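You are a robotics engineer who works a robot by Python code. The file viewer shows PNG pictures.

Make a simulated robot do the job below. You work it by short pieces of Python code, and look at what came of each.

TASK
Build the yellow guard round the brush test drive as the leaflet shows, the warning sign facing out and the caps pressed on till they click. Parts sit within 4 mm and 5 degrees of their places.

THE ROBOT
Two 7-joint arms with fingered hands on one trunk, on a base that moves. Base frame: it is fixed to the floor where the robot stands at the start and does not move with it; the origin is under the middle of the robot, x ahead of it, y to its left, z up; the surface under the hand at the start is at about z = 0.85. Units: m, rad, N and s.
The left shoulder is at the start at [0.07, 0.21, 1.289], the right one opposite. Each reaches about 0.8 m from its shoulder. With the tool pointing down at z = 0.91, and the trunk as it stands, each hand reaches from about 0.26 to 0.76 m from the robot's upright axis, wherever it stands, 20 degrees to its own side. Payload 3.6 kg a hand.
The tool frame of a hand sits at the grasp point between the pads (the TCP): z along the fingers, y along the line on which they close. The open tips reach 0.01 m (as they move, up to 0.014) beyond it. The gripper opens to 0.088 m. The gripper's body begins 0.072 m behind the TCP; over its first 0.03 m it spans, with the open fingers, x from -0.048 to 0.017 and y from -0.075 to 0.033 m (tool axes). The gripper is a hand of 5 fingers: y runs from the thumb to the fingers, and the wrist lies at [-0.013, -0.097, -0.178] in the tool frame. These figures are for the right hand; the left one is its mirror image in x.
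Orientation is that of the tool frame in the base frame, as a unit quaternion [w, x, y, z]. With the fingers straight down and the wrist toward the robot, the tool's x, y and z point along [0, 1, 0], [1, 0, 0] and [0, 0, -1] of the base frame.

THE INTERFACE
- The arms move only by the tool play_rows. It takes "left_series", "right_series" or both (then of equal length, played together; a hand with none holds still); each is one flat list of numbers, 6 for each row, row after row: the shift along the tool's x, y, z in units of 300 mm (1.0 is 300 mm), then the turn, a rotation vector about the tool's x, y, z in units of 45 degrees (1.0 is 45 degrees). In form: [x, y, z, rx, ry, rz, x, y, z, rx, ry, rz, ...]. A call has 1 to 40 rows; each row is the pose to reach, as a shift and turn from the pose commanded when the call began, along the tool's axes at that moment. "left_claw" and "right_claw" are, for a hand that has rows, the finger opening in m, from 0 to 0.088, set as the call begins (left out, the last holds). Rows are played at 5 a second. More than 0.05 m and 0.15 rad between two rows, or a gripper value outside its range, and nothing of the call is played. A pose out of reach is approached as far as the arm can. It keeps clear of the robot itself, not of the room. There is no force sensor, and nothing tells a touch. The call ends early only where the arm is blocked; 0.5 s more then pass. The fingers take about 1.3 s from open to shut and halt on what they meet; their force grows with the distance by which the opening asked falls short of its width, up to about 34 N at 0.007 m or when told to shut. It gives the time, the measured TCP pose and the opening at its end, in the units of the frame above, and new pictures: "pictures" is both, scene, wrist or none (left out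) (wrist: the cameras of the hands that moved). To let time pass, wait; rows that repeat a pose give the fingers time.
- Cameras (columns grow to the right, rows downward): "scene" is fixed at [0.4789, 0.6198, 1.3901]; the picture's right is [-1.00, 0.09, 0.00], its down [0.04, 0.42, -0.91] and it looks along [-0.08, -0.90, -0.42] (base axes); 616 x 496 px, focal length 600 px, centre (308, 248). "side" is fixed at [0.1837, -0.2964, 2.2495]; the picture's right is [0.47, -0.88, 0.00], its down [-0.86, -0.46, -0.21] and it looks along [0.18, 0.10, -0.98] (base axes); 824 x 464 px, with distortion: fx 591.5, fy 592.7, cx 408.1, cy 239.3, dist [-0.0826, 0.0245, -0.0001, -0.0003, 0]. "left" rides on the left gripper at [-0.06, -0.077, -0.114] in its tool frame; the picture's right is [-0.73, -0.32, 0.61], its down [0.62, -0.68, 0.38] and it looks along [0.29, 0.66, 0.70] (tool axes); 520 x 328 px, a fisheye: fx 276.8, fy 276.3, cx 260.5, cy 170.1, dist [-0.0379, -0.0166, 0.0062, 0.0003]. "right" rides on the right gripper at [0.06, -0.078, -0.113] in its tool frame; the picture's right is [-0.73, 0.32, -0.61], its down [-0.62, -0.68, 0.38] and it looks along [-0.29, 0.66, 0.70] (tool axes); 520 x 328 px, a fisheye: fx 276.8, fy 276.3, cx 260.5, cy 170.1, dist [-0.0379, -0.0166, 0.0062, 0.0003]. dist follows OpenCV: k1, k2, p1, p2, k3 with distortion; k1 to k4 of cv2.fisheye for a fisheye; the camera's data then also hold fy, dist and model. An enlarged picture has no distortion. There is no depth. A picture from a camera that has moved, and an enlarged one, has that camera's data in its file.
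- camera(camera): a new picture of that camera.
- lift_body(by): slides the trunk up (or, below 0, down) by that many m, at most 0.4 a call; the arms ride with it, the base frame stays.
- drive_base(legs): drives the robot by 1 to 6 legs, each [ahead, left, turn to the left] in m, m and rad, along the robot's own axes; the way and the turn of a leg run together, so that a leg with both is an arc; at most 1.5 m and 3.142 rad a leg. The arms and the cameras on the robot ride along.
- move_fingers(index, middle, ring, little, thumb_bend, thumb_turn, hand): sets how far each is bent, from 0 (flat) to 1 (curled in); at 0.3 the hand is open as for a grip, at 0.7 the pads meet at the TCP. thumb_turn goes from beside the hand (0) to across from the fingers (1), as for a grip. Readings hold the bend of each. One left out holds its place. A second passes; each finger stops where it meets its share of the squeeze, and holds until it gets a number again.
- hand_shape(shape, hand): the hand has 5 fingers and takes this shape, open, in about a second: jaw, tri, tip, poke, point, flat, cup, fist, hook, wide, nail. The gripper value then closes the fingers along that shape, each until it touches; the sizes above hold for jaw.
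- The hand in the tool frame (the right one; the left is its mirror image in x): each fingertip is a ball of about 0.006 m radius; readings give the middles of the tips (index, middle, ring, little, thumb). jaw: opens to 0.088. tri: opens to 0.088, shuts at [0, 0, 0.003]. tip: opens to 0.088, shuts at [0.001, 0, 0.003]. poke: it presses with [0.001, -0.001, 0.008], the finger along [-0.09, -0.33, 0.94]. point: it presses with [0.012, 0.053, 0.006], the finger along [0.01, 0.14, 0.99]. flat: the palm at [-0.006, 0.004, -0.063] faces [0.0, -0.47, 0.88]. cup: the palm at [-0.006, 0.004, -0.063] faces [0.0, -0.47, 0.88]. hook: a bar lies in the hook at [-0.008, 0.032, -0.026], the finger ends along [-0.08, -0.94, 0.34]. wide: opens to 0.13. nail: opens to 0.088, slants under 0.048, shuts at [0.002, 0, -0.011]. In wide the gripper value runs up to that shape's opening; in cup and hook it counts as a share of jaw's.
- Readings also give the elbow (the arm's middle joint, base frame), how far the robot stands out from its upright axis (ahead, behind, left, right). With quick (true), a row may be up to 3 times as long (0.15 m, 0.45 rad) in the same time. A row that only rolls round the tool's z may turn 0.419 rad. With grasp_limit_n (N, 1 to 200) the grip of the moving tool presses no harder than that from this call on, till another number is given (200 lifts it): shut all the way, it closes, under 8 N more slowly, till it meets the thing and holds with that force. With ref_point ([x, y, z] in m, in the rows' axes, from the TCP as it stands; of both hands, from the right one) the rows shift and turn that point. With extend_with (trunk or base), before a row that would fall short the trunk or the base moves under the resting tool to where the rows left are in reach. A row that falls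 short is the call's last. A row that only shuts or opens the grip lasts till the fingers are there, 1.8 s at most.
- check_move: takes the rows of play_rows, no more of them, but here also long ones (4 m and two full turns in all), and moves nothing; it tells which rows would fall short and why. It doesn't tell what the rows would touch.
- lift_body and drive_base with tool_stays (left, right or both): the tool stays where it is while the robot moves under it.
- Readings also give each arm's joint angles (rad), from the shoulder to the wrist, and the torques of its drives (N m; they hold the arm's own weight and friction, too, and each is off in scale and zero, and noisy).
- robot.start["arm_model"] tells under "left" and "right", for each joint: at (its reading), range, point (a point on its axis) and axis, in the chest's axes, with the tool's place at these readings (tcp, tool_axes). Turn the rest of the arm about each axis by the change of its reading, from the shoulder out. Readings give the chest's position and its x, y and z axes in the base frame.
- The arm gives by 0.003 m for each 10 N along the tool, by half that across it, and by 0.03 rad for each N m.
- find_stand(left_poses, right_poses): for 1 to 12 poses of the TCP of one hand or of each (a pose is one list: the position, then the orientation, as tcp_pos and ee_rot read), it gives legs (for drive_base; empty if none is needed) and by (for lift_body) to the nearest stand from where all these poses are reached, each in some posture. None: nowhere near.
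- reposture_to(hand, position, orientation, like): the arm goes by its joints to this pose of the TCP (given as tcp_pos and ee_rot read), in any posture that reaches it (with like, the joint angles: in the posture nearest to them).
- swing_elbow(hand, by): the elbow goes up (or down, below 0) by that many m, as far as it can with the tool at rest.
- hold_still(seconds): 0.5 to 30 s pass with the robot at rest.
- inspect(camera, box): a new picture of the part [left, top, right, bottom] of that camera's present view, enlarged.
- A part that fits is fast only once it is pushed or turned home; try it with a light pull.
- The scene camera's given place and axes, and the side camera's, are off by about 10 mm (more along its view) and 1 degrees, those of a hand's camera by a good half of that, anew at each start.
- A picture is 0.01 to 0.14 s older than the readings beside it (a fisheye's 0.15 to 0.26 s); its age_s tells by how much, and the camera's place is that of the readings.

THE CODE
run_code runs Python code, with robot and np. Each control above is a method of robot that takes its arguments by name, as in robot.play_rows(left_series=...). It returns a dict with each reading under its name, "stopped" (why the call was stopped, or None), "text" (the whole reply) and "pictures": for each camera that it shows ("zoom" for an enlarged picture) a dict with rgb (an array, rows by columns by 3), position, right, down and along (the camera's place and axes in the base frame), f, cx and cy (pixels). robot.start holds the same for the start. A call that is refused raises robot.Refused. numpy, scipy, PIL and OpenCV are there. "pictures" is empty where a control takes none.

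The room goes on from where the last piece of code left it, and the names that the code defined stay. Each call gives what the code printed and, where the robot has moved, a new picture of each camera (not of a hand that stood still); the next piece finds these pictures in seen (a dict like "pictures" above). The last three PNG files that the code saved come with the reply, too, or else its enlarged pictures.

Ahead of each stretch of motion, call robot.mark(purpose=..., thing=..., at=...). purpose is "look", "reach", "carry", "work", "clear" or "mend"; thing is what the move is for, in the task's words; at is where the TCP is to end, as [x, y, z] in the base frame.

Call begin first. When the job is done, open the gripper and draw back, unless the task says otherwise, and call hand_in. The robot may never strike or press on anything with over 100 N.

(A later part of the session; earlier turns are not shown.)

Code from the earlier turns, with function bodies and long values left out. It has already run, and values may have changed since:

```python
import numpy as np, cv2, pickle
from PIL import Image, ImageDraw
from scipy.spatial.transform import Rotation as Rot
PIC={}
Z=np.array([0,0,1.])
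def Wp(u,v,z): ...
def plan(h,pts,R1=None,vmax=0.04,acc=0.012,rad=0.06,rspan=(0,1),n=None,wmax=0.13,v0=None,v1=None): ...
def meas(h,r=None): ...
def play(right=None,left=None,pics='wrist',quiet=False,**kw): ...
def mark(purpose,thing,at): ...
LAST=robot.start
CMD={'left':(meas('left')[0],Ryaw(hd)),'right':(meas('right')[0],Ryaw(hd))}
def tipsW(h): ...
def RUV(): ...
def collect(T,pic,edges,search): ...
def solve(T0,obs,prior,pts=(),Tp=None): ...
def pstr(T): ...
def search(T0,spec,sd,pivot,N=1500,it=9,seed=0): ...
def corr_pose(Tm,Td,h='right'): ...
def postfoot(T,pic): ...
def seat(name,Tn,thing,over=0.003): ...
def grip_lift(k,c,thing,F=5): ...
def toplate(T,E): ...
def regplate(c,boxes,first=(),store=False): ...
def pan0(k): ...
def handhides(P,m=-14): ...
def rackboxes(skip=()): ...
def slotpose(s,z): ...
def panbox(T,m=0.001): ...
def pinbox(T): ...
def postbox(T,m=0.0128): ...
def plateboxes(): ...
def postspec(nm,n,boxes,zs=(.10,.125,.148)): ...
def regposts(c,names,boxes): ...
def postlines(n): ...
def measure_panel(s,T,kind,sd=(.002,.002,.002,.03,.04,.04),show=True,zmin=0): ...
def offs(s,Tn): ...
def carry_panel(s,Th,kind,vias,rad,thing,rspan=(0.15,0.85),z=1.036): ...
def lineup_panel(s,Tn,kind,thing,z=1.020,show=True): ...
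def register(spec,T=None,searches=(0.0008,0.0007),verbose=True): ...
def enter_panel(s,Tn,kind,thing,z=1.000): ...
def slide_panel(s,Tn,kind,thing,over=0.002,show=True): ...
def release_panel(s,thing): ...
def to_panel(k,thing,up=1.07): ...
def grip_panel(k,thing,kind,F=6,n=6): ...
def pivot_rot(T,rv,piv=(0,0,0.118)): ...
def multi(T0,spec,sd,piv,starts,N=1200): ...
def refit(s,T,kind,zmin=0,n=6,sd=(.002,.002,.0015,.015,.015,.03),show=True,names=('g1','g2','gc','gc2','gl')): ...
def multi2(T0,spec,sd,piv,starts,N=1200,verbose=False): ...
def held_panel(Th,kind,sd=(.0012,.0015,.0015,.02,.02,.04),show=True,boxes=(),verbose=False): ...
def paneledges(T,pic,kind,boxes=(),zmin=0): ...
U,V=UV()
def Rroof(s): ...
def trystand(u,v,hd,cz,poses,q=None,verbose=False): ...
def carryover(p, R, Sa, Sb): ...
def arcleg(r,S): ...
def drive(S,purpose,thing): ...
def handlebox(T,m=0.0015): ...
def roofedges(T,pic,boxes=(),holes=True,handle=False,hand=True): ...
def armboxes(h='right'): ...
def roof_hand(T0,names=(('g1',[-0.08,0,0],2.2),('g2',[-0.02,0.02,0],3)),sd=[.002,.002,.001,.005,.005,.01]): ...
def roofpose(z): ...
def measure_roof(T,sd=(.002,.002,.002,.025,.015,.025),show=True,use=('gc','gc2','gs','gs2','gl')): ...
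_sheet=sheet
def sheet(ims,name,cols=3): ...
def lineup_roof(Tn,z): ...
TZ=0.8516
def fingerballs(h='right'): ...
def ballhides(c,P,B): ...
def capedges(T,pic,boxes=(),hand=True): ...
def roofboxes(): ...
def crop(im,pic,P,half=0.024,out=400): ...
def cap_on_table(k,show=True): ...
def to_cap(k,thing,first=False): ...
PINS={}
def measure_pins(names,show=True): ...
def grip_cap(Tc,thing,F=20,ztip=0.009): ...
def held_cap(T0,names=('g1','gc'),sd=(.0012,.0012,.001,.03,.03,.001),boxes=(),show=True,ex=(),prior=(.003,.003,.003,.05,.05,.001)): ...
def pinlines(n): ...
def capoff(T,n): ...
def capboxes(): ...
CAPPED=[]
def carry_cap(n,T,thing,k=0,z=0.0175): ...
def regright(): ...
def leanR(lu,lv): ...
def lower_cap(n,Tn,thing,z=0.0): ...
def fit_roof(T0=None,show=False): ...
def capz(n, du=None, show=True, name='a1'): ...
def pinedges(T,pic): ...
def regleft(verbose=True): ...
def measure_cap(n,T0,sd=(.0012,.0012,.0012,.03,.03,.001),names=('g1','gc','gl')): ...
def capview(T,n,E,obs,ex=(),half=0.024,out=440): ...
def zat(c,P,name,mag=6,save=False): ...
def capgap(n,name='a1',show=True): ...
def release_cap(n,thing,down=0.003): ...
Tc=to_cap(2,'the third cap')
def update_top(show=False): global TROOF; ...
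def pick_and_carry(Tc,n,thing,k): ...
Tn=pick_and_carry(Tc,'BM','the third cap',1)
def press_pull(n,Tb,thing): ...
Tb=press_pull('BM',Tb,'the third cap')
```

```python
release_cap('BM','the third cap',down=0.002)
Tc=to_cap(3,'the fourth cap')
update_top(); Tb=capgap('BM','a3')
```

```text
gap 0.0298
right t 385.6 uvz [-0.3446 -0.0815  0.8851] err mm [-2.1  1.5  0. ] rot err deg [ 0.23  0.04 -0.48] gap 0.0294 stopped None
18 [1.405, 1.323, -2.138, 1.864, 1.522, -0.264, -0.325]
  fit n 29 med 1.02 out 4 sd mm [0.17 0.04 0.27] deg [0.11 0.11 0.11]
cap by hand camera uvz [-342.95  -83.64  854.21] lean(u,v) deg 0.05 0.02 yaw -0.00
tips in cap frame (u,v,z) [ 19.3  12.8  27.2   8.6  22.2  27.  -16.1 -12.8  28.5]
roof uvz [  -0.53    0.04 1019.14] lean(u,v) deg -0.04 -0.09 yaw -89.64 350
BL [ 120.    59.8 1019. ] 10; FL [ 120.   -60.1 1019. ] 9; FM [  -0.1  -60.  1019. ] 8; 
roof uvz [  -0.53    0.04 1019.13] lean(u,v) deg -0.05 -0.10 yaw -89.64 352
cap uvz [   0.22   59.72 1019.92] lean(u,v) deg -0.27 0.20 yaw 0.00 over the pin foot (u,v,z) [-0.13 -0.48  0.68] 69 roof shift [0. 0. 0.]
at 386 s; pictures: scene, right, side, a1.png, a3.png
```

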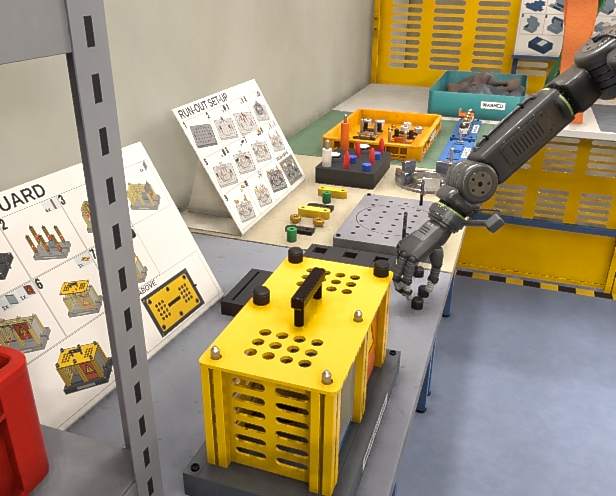

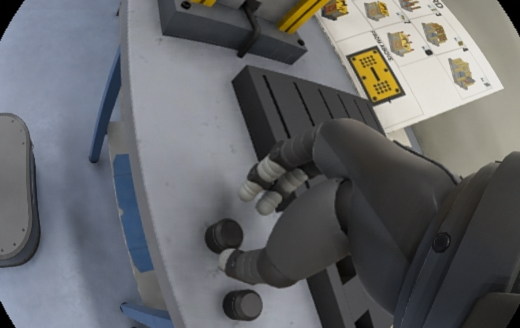

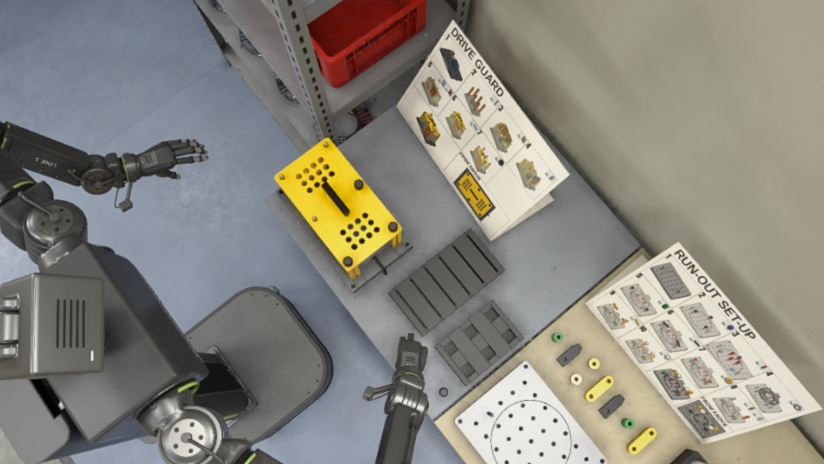

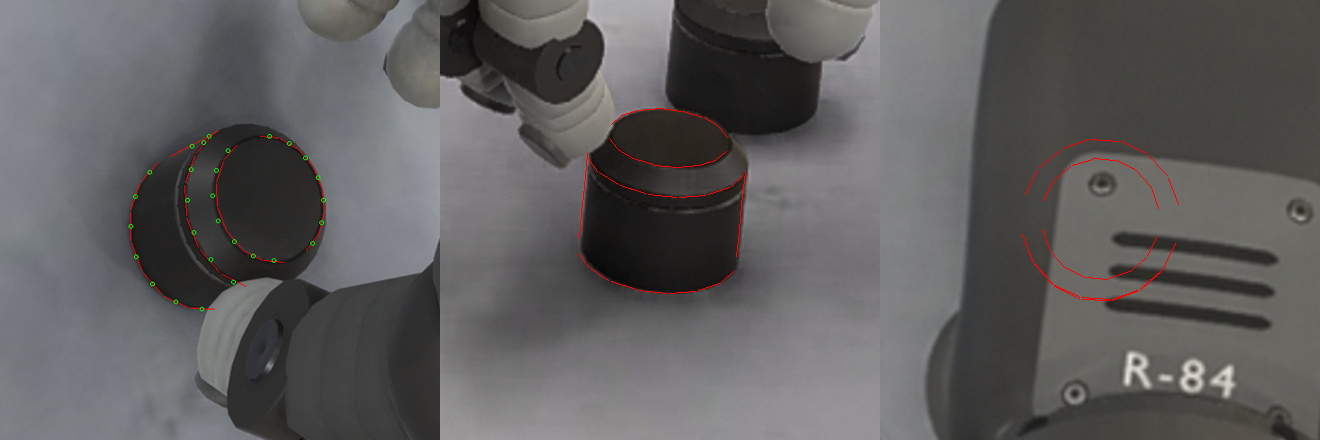

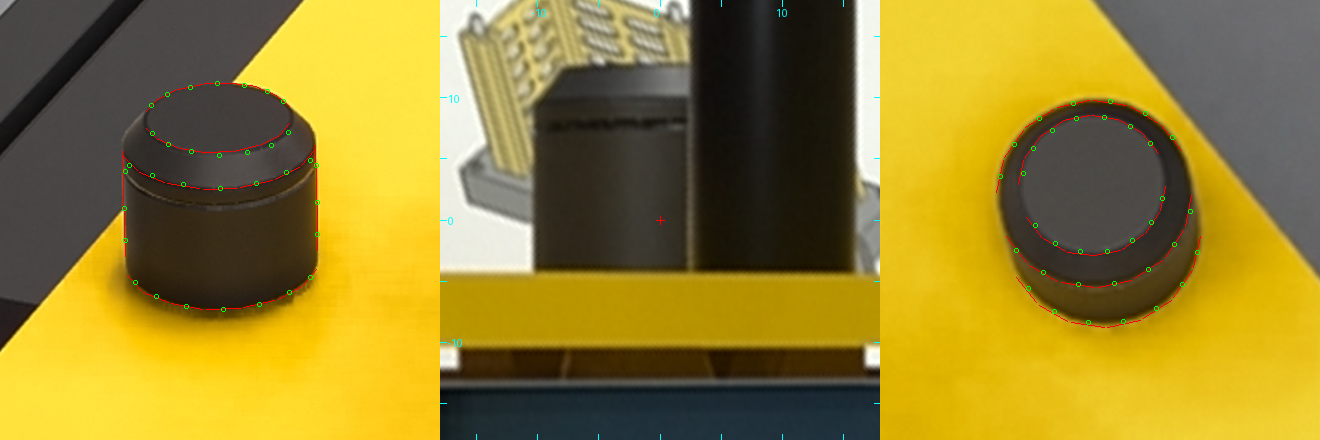

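```python
Tn=pick_and_carry(Tc,'FM','the fourth cap',2)
zat('scene',Wp(0,-0.035,1.06),'gc2',5); zat('left',Wp(0,-0.04,1.04),'gl2',4)
_sheet([Image.fromarray(PIC[n]['rgb']) for n in('gc2','gl2')],'a2',2)
```

```text
right t 386.9 uvz [-0.3421 -0.0846  0.864 ] err mm [-0.1  1.3 -0.9] rot err deg [ 0.23  0.04 -0.48] gap 0.0294 stopped None
right t 388.5 uvz [-0.3422 -0.0846  0.8641] err mm [-0.2  1.3 -0.8] rot err deg [ 0.23  0.04 -0.48] gap 0.0103 stopped None
[ 0.0063  0.0088  0.0035 -0.008   0.0126  0.0034  0.0003 -0.0132  0.0021]
  fit n 20 med 0.49 out 0 sd mm [0.1  0.11 0.12] deg [0.45 0.35 0.06]
cap uvz [-344.73  -83.32  853.  ] lean(u,v) deg 1.88 0.82 yaw -0.01
tips in cap frame (u,v,z) [ 13.2   0.6   7.6   5.7  13.3   7.6  -6.5 -10.9   9. ]
right t 393.0 uvz [ 0.0029 -0.0586  1.0495] err mm [1.  2.9 1.4] rot err deg [ 0.23  0.04 -0.48] gap 0.0103 stopped None
19 [ 0.0072  0.0078  0.0033 -0.0078  0.0127  0.0028  0.0005 -0.0122  0.0024] [10.25, 0.52, 9.1, 0.12, -0.18, 0.44, 0.0]
  reg left 72 of 72 mm [-0.3  0.3 -1.5] deg [-0.06 -0.18 -0.05] med 0.24
  reg right 222 of 223 mm [2.5 0.2 0.1] deg [ 0.16 -0.16  0.11] med 0.62
  fit n 26 med 0.78 out 5 sd mm [0.13 0.14 0.1 ] deg [0.58 0.5  0.06]
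cap uvz [   0.07  -56.03 1037.18] lean(u,v) deg 3.14 0.58 yaw -0.02
tips in cap frame (u,v,z) [ 13.4  -2.1   9.    6.2  11.9   9.5  -5.4 -11.6   9.9]
  cap bottom minus pin foot (u,v,z) mm [ 0.22  3.94 18.18]  top [ 1.19  4.12 35.86]
at 393 s; pictures: scene, right, side, a3.png, a1.png, a2.png
```

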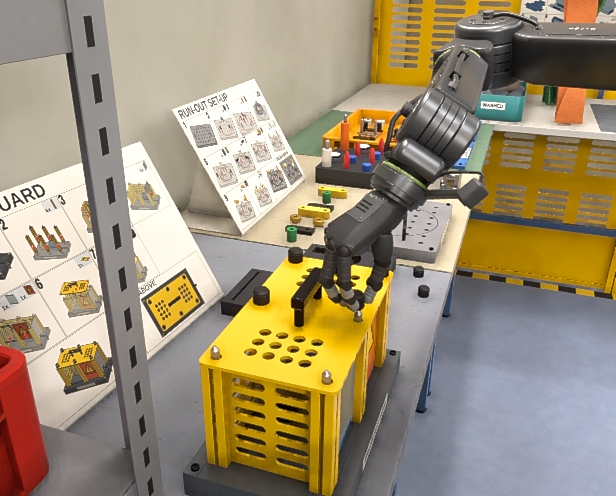

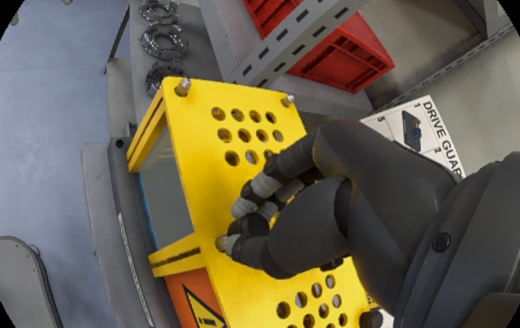

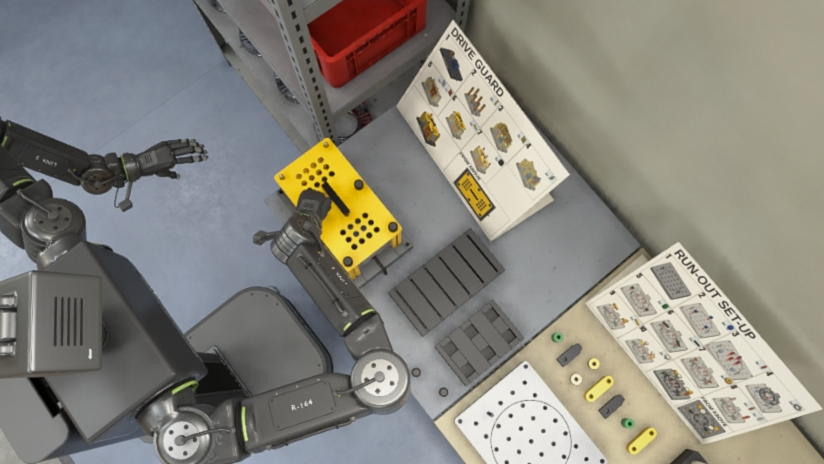

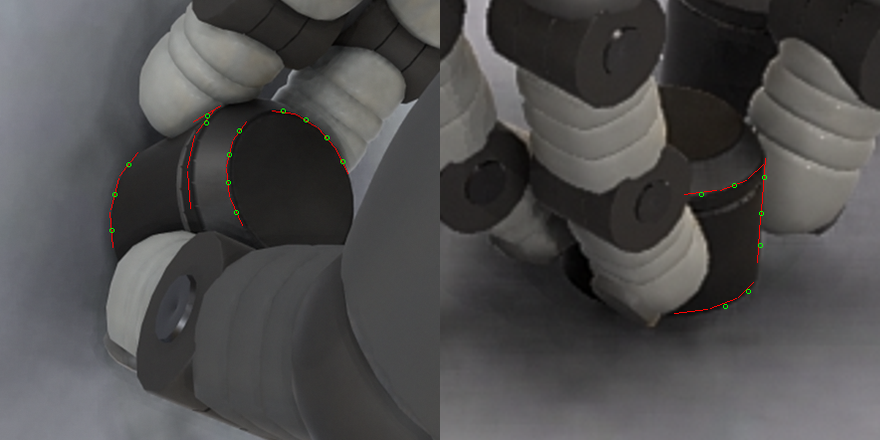

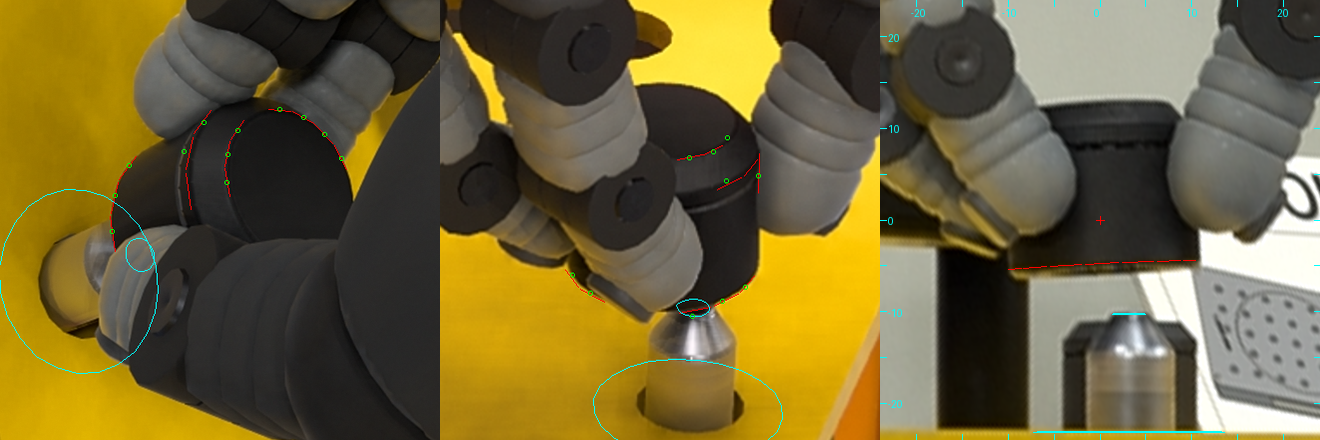

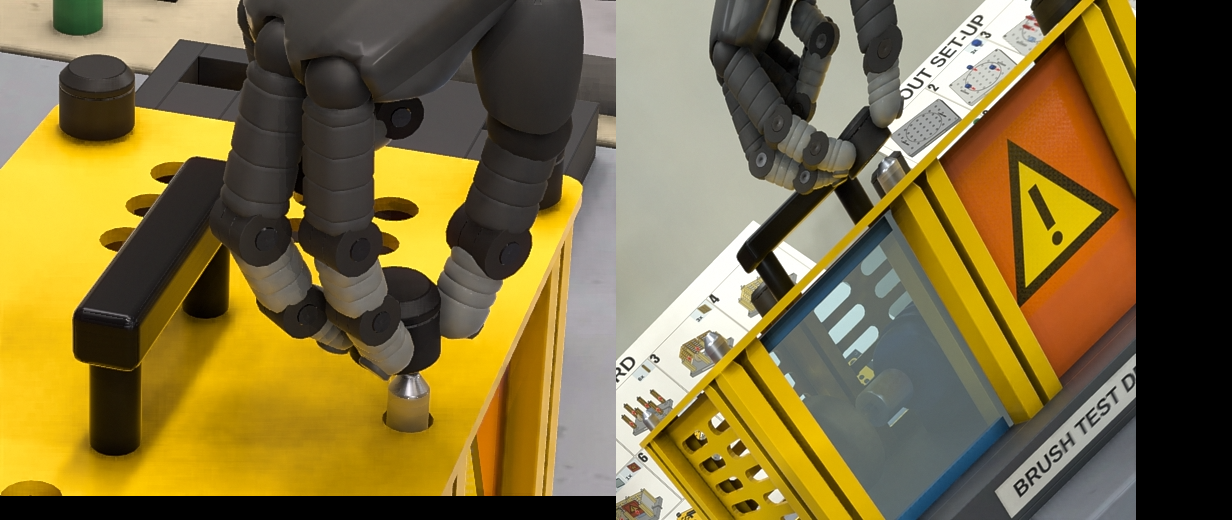

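```python
Tn=(PINS['FM']+0.0001*U+0.0032*V+0.018*Z,leanR(2.5,1.0))
Td=lower_cap('FM',Tn,'the fourth cap',z=0.002)
Tb=capgap('FM')
```

```text
right t 395.1 uvz [ 0.0015 -0.0613  1.0322] err mm [0.2 3.6 0.2] rot err deg [-0.06  0.1  -0.54] gap 0.0103 stopped None
[ 0.0072  0.0078  0.0033 -0.0078  0.0127  0.0028  0.0005 -0.0122  0.0024] [9.93, 0.4, 8.37, 0.04, -0.12, 0.09, -0.03]
roof uvz [  -0.66    0.18 1019.26] lean(u,v) deg 0.03 0.01 yaw -89.54 233
cap uvz [  -0.41  -59.35 1021.48] lean(u,v) deg 0.75 -1.35 yaw 0.01 over the pin foot (u,v,z) [-0.03  0.48  2.21] 10 roof shift [-0.2  0.1  0.2]
at 395 s; pictures: scene, right, side, a1.png
```

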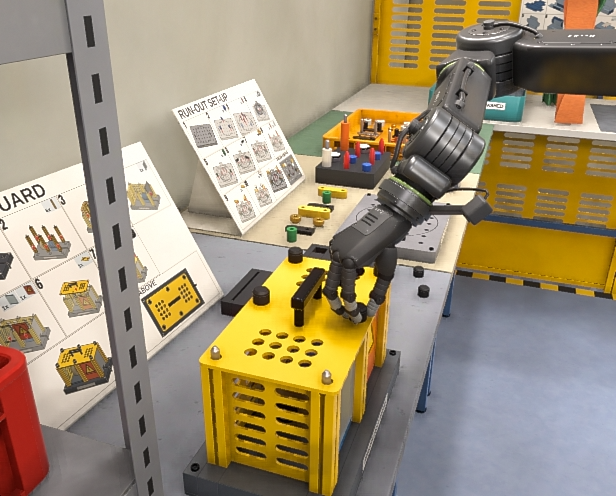

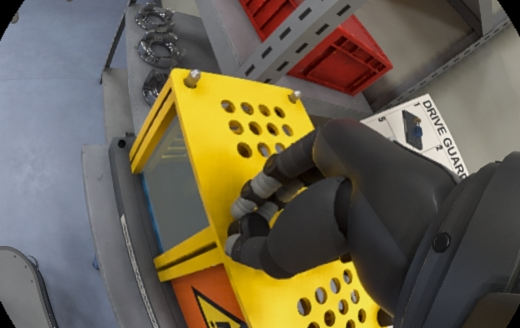

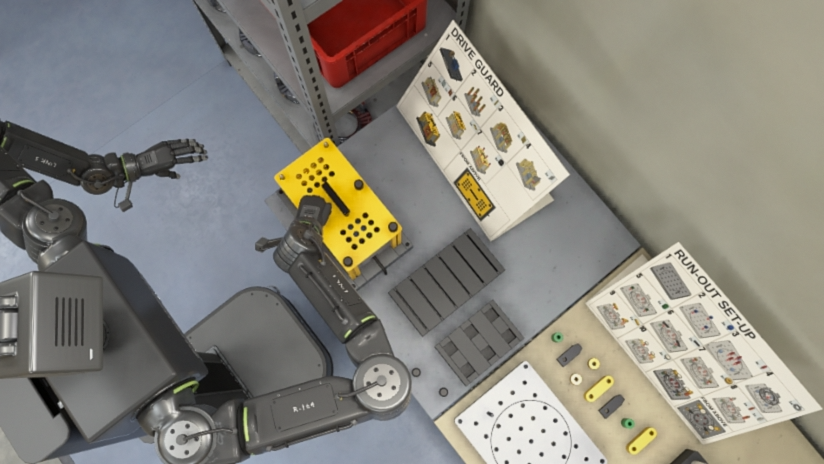

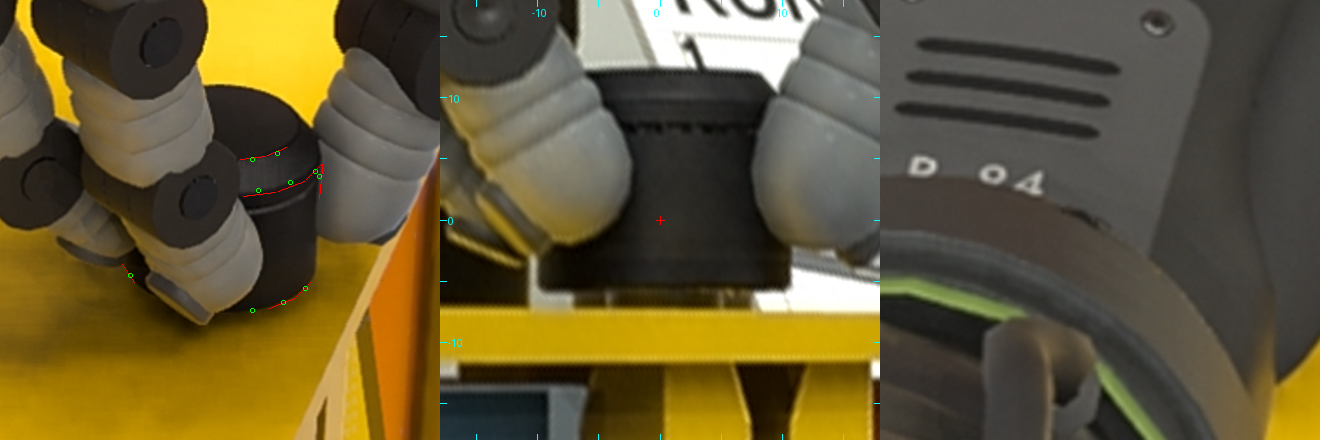

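```python
Tb=press_pull('FM',Tb,'the fourth cap')
```

```text
right t 396.1 uvz [ 0.0032 -0.0631  1.0288] err mm [1.9 1.8 5.2] rot err deg [-0.21  0.31 -0.38] gap 0.009 stopped None
[ 0.0067  0.005   0.0019 -0.0052  0.0134  0.0027  0.0009 -0.0115  0.0022] [6.28, 1.34, 2.17, -1.17, 0.33, -0.81, -0.2]
roof uvz [  -0.66    0.1  1019.28] lean(u,v) deg 0.01 0.05 yaw -89.55 236
cap uvz [  -0.38  -59.71 1020.74] lean(u,v) deg -0.03 0.05 yaw 0.00 over the pin foot (u,v,z) [-0.    0.2   1.41] 2 roof shift [-0.2  0.1  0.3]
right t 397.9 uvz [ 0.0019 -0.0625  1.0327] err mm [ 0.6  2.5 -2.1] rot err deg [ 0.19  0.03 -0.54] gap 0.0092 stopped None
[ 0.0068  0.0068  0.0042 -0.0068  0.0141  0.0032  0.0003 -0.0132  0.0032] [11.95, 0.59, 11.95, 0.63, -0.51, 0.82, 0.01]
roof uvz [  -0.76    0.24 1019.64] lean(u,v) deg 0.02 0.32 yaw -89.40 233
cap uvz [  -0.63  -58.79 1021.36] lean(u,v) deg -0.75 0.38 yaw 0.00 over the pin foot (u,v,z) [-0.    0.97  1.38] 5 roof shift [-0.5  0.2  0.9]
at 398 s; pictures: scene, side, a2.png, a1.png
```

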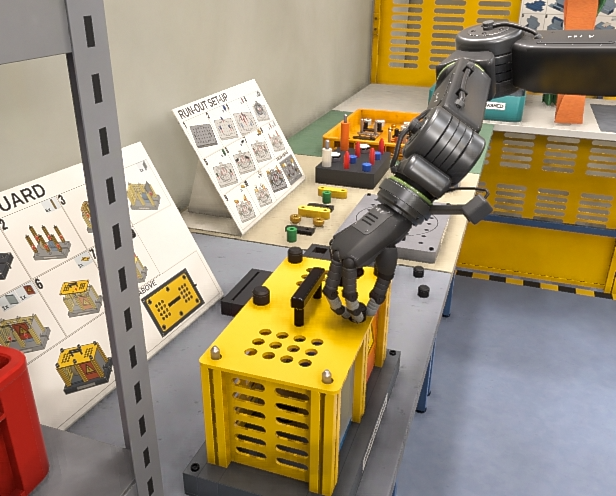

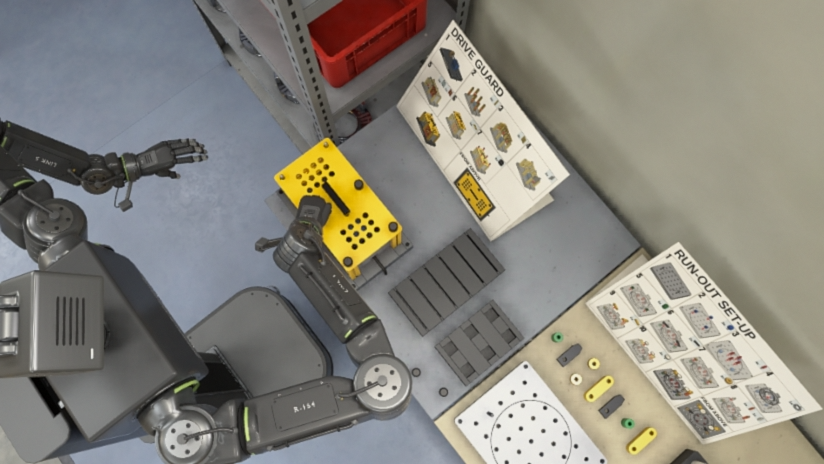

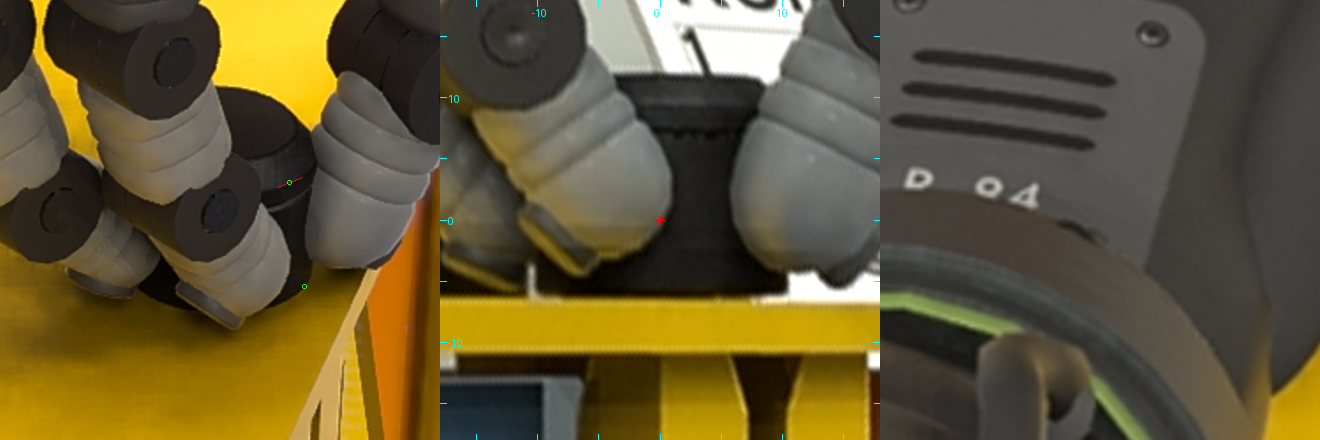

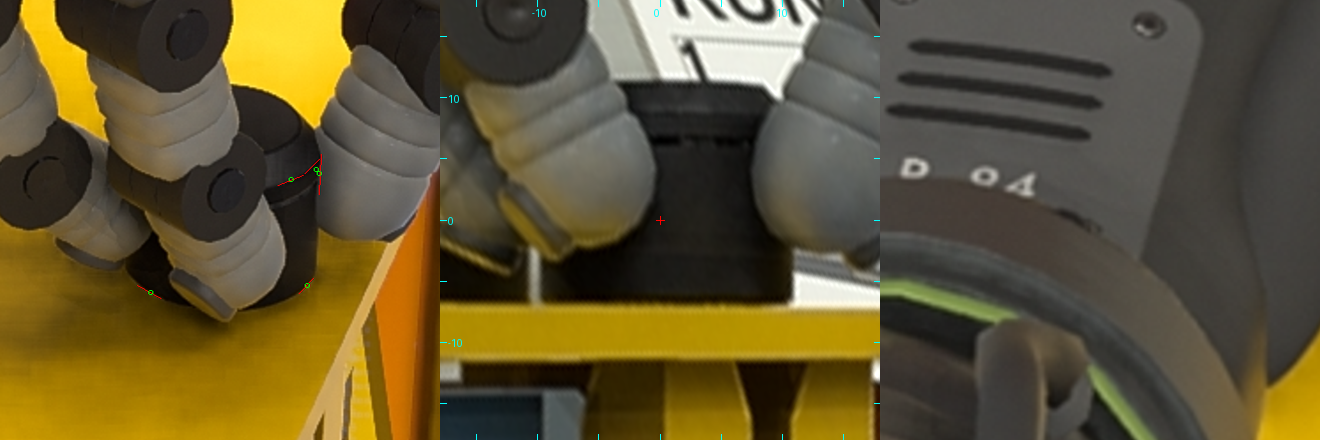

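```python
release_cap('FM','the fourth cap',down=0.0025)
Tc=to_cap(4,'the fifth cap')
update_top(); Tb=capgap('FM','a3')
```

```text
gap 0.0321
right t 404.9 uvz [-0.3888 -0.0856  0.8845] err mm [ 0.   0.8 -0.6] rot err deg [ 0.2   0.15 -0.38] gap 0.0321 stopped None
18 [1.351, 1.388, -2.087, 1.766, 1.988, -0.3, -0.855]
  fit n 27 med 1.24 out 4 sd mm [0.16 0.05 0.25] deg [0.12 0.11 0.11]
cap by hand camera uvz [-390.1   -87.81  851.61] lean(u,v) deg 0.07 0.03 yaw -0.00
tips in cap frame (u,v,z) [ 21.9  11.9  29.   11.6  23.1  30.1 -14.7 -14.   29.8]
roof uvz [   0.16    0.43 1019.2 ] lean(u,v) deg -0.04 -0.05 yaw -90.17 346
BL [ 119.9   59.8 1019. ] 10; FL [ 119.9  -60.1 1019. ] 9; 
roof uvz [   0.15    0.41 1019.21] lean(u,v) deg -0.04 -0.04 yaw -90.18 342
cap uvz [   0.11  -58.47 1019.98] lean(u,v) deg -0.29 0.67 yaw 0.00 over the pin foot (u,v,z) [0.25 1.52 0.81] 68 roof shift [ 0. -0.  0.]
at 405 s; pictures: scene, right, side, a1.png, a3.png
```

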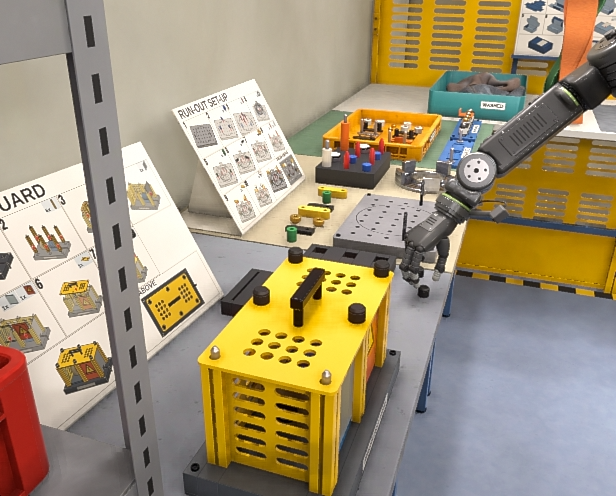

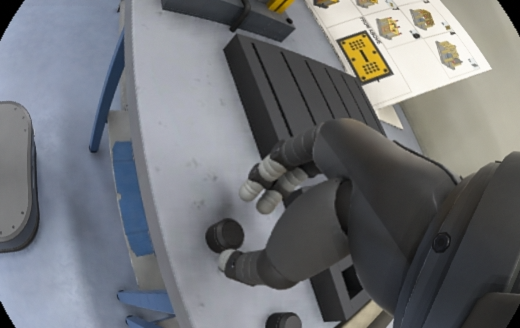

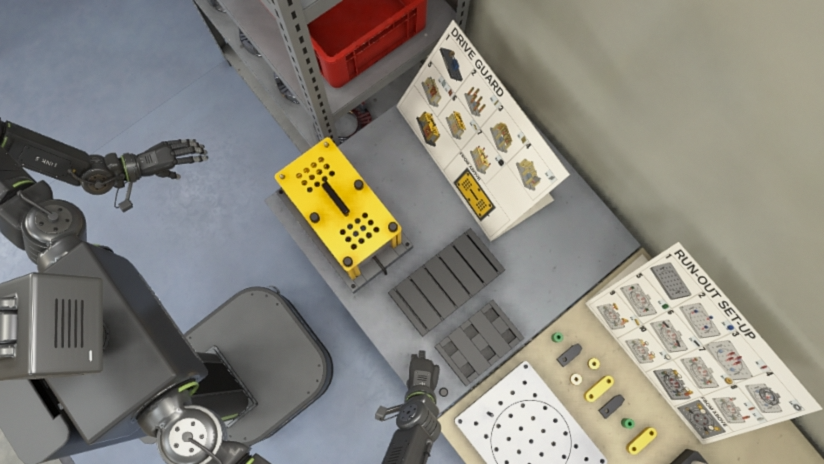

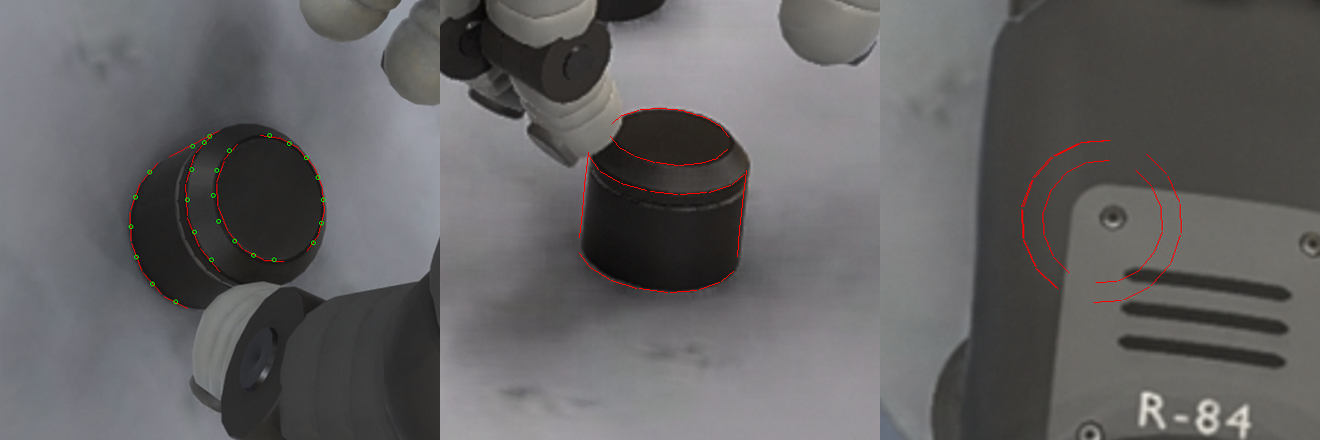

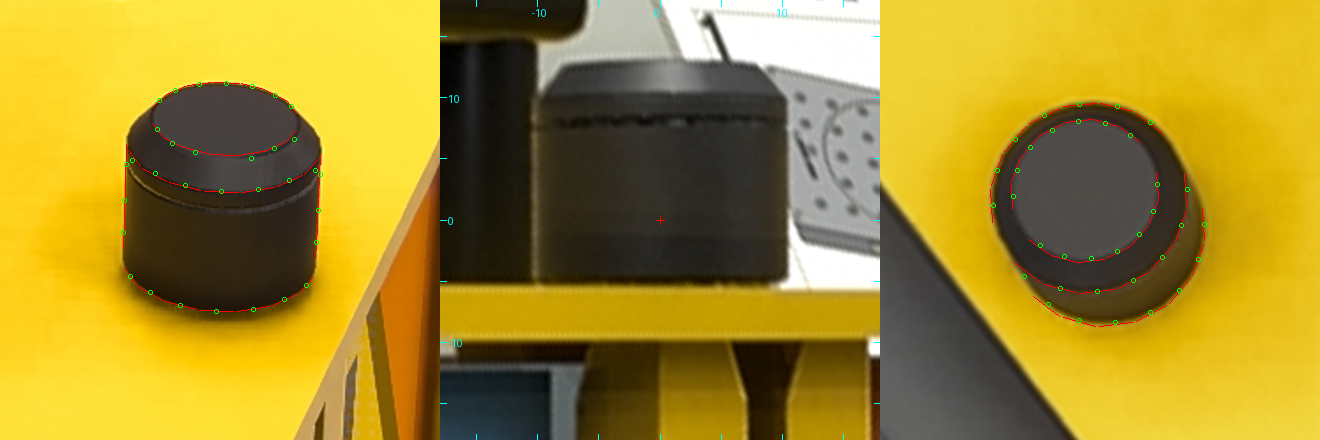

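```python
Tn=pick_and_carry(Tc,'BL','the fifth cap',3)
```

```text
right t 406.2 uvz [-0.3914 -0.0881  0.8647] err mm [-1.   0.6 -0.9] rot err deg [ 0.2   0.15 -0.38] gap 0.0321 stopped None
right t 408.1 uvz [-0.3915 -0.0882  0.8645] err mm [-1.1  0.5 -1.1] rot err deg [ 0.2   0.15 -0.38] gap 0.0123 stopped None
[ 0.0079  0.0099  0.0043 -0.0068  0.0117  0.0032  0.0001 -0.014   0.002 ]
  fit n 28 med 1.14 out 4 sd mm [0.17 0.15 0.14] deg [0.61 0.44 0.06]
cap uvz [-392.03  -88.76  852.35] lean(u,v) deg 1.70 -0.86 yaw 0.01
tips in cap frame (u,v,z) [13.1  2.   7.9  3.9 13.7  8.9 -9.3 -9.5 10.2]
right t 414.1 uvz [0.119  0.0641 1.0481] err mm [-1.8  4.6 -0.7] rot err deg [ 0.2   0.15 -0.38] gap 0.0102 stopped None
23 [ 0.0081  0.0093  0.0033 -0.008   0.0121  0.0032 -0.0006 -0.0135  0.0032] [12.76, 0.49, 8.78, -0.7, -0.02, 0.59, 0.0]
  reg left 63 of 72 mm [ 1.3 -0.4 -1.2] deg [-0.1   0.03 -0.1 ] med 0.23
  reg right 184 of 191 mm [ 1.6 -0.1  0.2] deg [ 0.22 -0.23  0.28] med 0.68
  fit n 27 med 0.76 out 6 sd mm [0.09 0.09 0.1 ] deg [0.36 0.27 0.06]
cap uvz [ 118.33   64.97 1036.04] lean(u,v) deg 2.17 1.86 yaw -0.04
tips in cap frame (u,v,z) [ 13.    0.1   8.8   3.5  13.4   8.8  -9.2 -10.    8.9]
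  cap bottom minus pin foot (u,v,z) mm [-1.6   5.15 17.04]  top [-0.93  5.72 34.72]
at 414 s; pictures: scene, right, side, a3.png, a1.png
```

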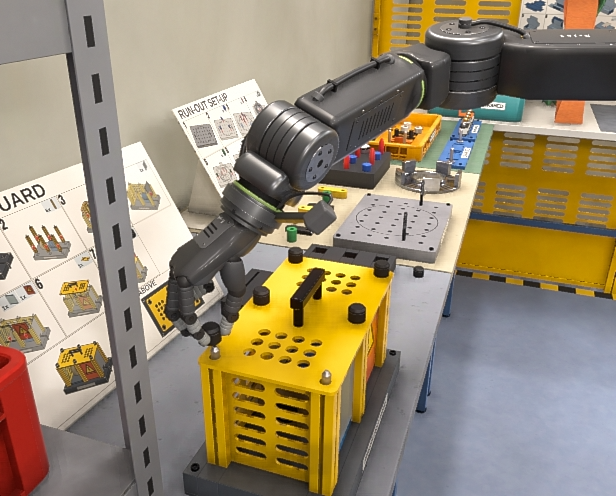

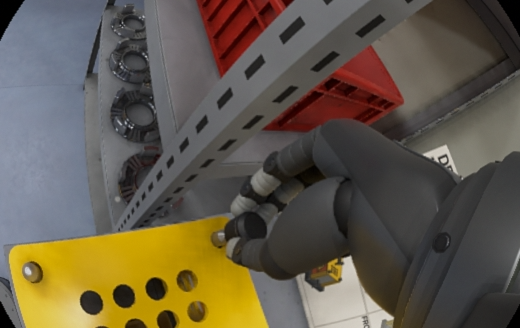

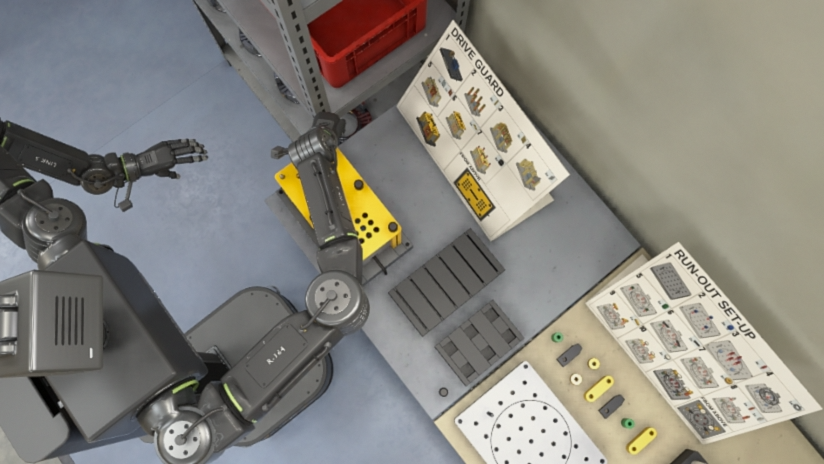

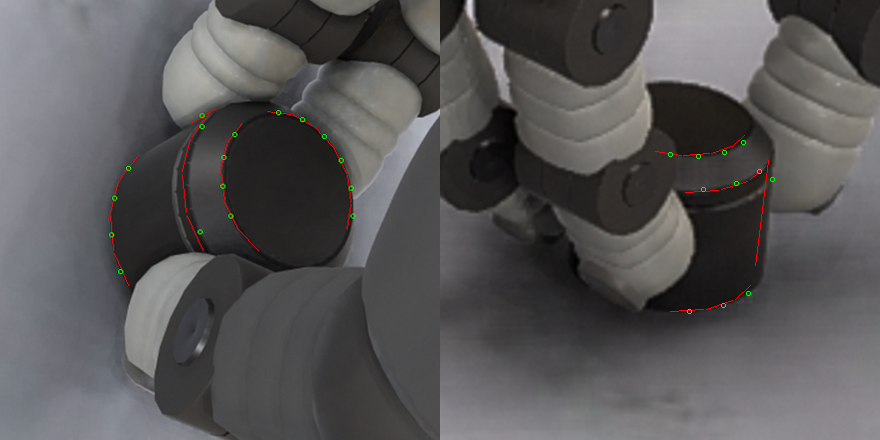

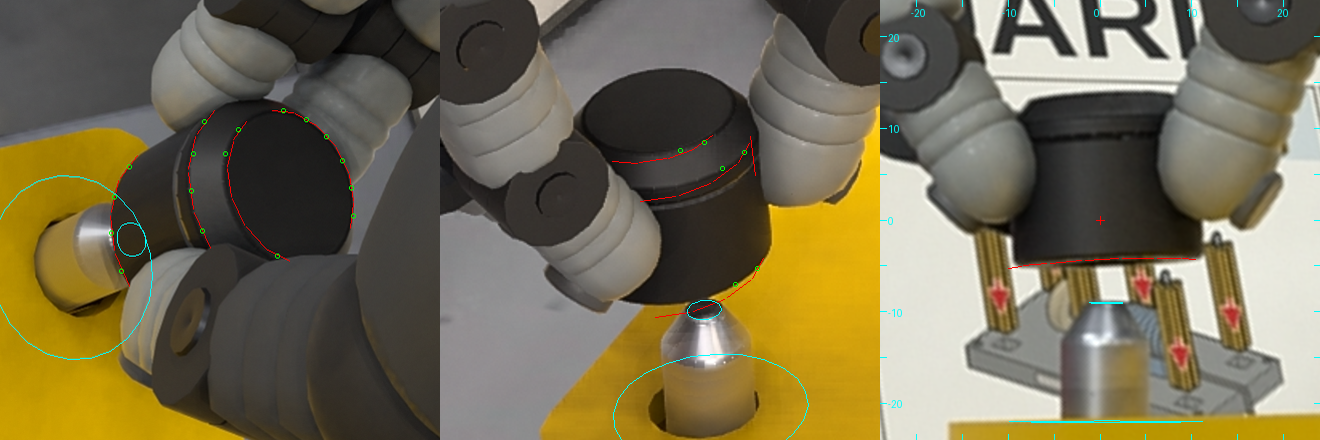

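```python
def refit_cap(n,T0,names=('gc','gl')):
    pb=roofboxes()+[((PINS[m],RUV()),[-0.0045,-0.0045,0],[0.0045,0.0045,0.012]) for m in PINS if m!=n]+[b for b,m in zip(capboxes(),CAPPED) if m!=n]
    def f(T,m):
        E=capedges(T,m,pb)
        return E if m!='gl' else [e for e in capedges(T,m,pb,hand=False) if max(e[0][2],e[1][2])<0.0051 or min(e[0][2],e[1][2])>0.017]
    spec=[(m,f) for m in names]; best=None
    for i in range(5):
        Ts=search(T0,spec,[.0015,.0015,.001,.03,.03,.001],[0,0,0.005],N=900,seed=i)
        for sr in(0.0008,0.0006):
            obs=[o for m,ed in spec for o in collect(Ts,m,ed(Ts,m),sr)]; Ts,r,_=solve(Ts,obs,[.003,.003,.003,.05,.05,.001])
        sc=np.sum(1/(1+(r/1.5)**2))
        if best is None or sc>best[0]: best=(sc,Ts,obs)
    _,T,obs=best; print('cap',pstr(T),len(obs)); capoff(T,n)
    _sheet([capview(T,m,f(T,m),obs,pinlines(n)) for m in('g1','gc','gl')],'a1',3); return T
Tn=refit_cap('BL',(Tn[0]-0.0012*V-0.0005*U+0.0005*Z,leanR(2,1.5)))
```

```text
cap uvz [ 117.13   65.92 1035.88] lean(u,v) deg -0.52 0.10 yaw 0.03 20
  cap bottom minus pin foot (u,v,z) mm [-2.81  6.09 16.88]  top [-2.97  6.12 34.58]
at 414 s; pictures: a1.png
```

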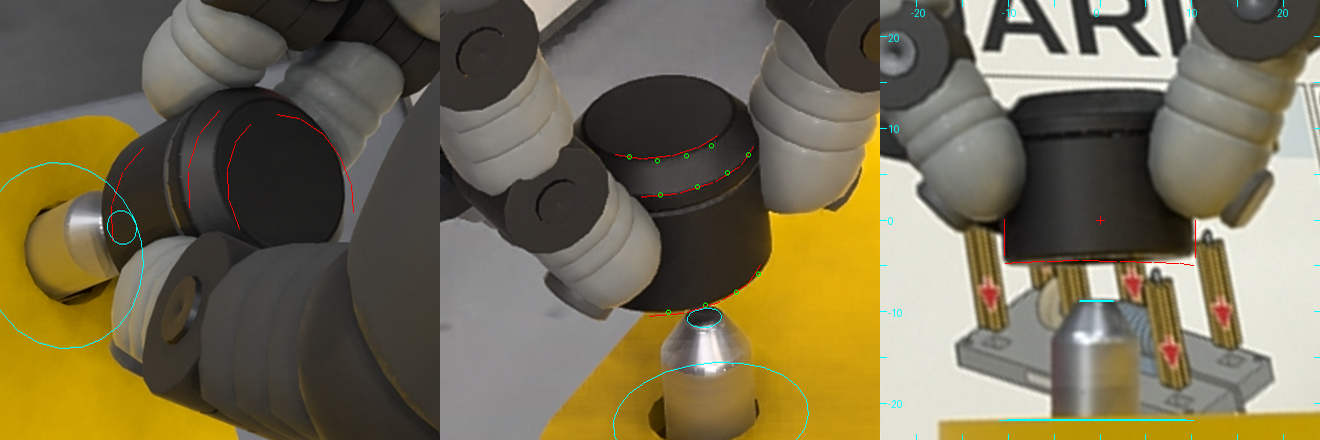

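```python
Tn=(PINS['BL']-0.0021*U+0.0054*V+0.017*Z,leanR(1.2,1.0))
def over_pin(n,Tn,thing,z=0.0145):
    Td=(PINS[n]+z*Z,RUV()); Tm=(Tn[0],Rot.align_vectors([Tn[1][:,2]],[Z])[0].as_matrix()@RUV())
    p,R=corr_pose(Tm,Td); ps=plan('right',[p],R,n=3); mark('carry',thing,p)
    r=play(ps+ps[-1:]*3,pics='none'); print(np.array(r['right_fingertips'])[[0,1,4]].ravel())
    return measure_cap(n,Td)
Tn=over_pin('BL',Tn,'the fifth cap'); _sheet([Image.open('a1.png')],'a3',1)
Tn2=refit_cap('BL',Tn)
```

```text
right t 415.4 uvz [0.1223 0.0567 1.0476] err mm [-0.4  2.8  1.4] rot err deg [ 0.34 -0.15 -0.38] gap 0.0113 stopped None
[ 0.007   0.0094  0.0029 -0.0077  0.0117  0.005   0.0004 -0.014   0.0015]
  reg left 64 of 72 mm [ 1.4 -0.4 -1.3] deg [-0.1   0.03 -0.1 ] med 0.24
  reg right 161 of 166 mm [2.3 0.8 1.4] deg [ 0.15 -0.16  0.14] med 0.83
  fit n 29 med 0.88 out 6 sd mm [0.1  0.12 0.07] deg [0.44 0.3  0.06]
cap uvz [ 120.41   58.58 1034.88] lean(u,v) deg 0.83 -0.54 yaw 0.00
tips in cap frame (u,v,z) [ 13.5  -0.1  10.    4.7  11.9   7.9  -7.7 -12.1  10.9]
  cap bottom minus pin foot (u,v,z) mm [ 0.48 -1.25 15.88]  top [ 0.73 -1.42 33.58]
cap uvz [ 118.81   59.15 1033.98] lean(u,v) deg 2.04 -0.41 yaw -0.04 19
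  cap bottom minus pin foot (u,v,z) mm [-1.13 -0.68 14.98]  top [-0.5  -0.81 32.67]
at 415 s; pictures: scene, right, side, a3.png, a1.png
```

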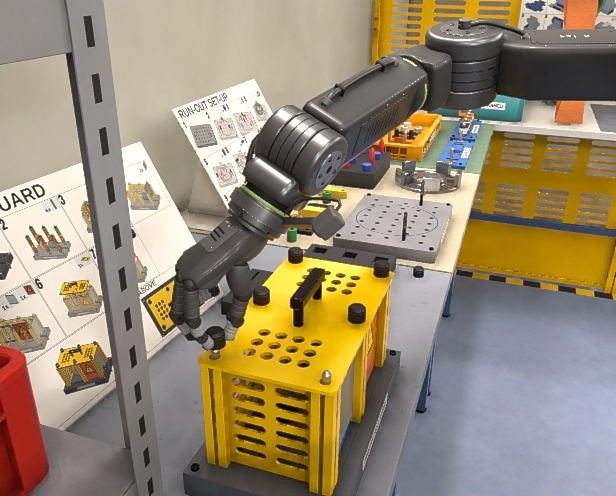

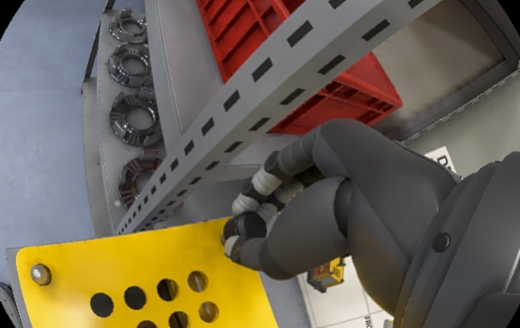

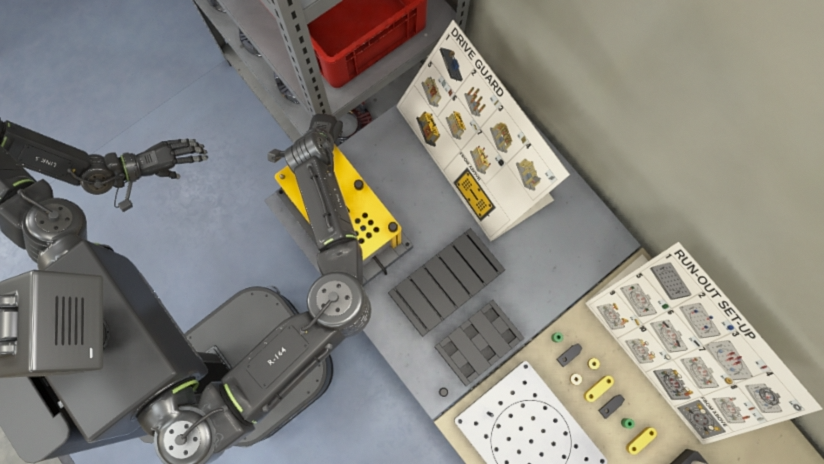

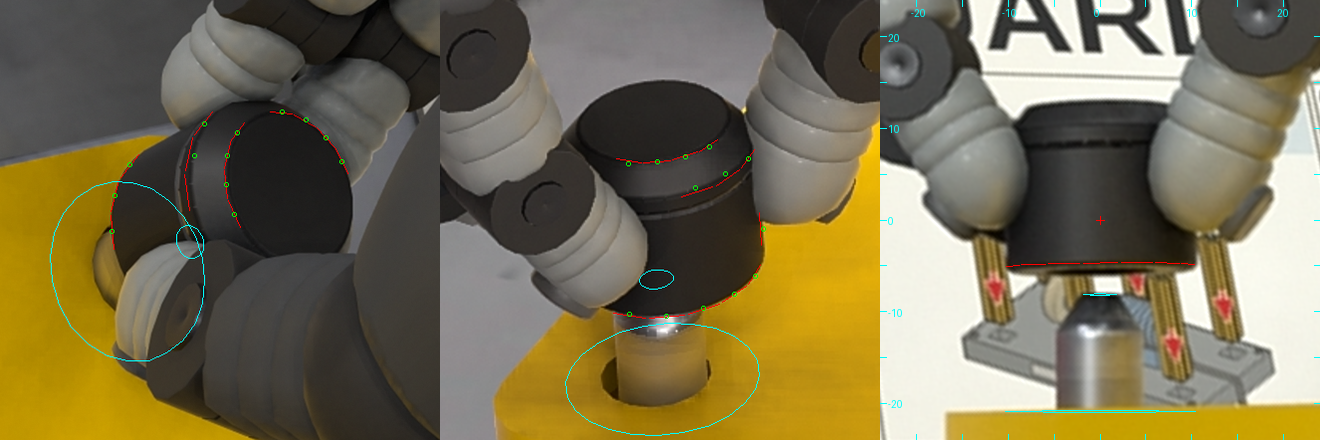

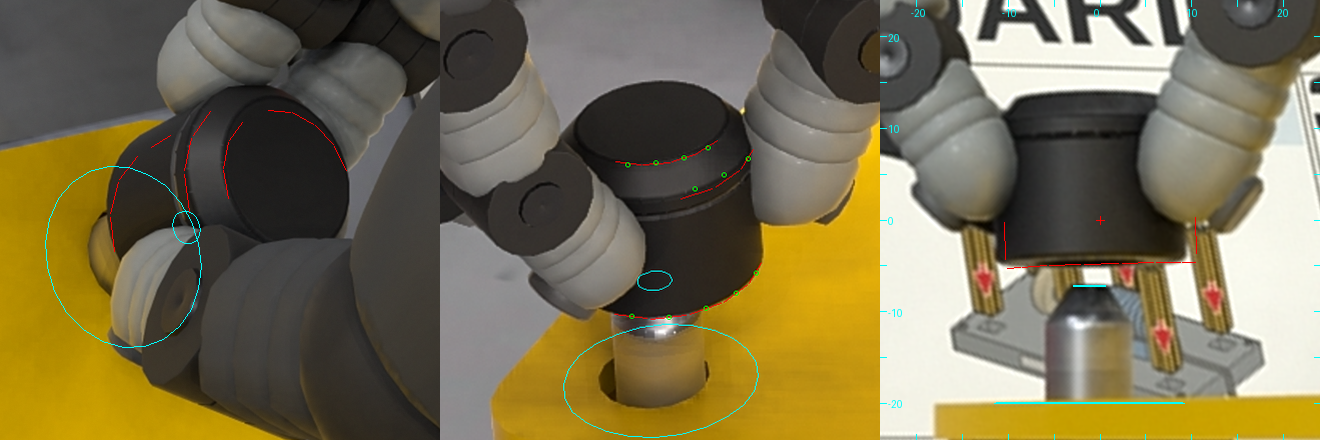

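```python
Td=lower_cap('BL',Tn,'the fifth cap',z=0.002)
Tb=capgap('BL')
```

```text
right t 417.3 uvz [0.1215 0.0587 1.0334] err mm [-0.5  3.4  1. ] rot err deg [ 0.34 -0.08 -0.36] gap 0.0124 stopped None
[ 0.0075  0.009   0.0037 -0.0077  0.0117  0.005  -0.0001 -0.0142  0.0022] [11.95, -0.07, 8.45, -0.75, -0.07, 0.49, 0.03]
roof uvz [   0.2     0.31 1019.31] lean(u,v) deg -0.02 -0.01 yaw -90.12 136
cap uvz [ 119.99   59.17 1021.8 ] lean(u,v) deg 1.08 3.21 yaw -0.03 over the pin foot (u,v,z) [-0.03 -0.44  2.44] 10 roof shift [ 0.1 -0.2  0. ]
at 417 s; pictures: scene, right, side, a1.png
```

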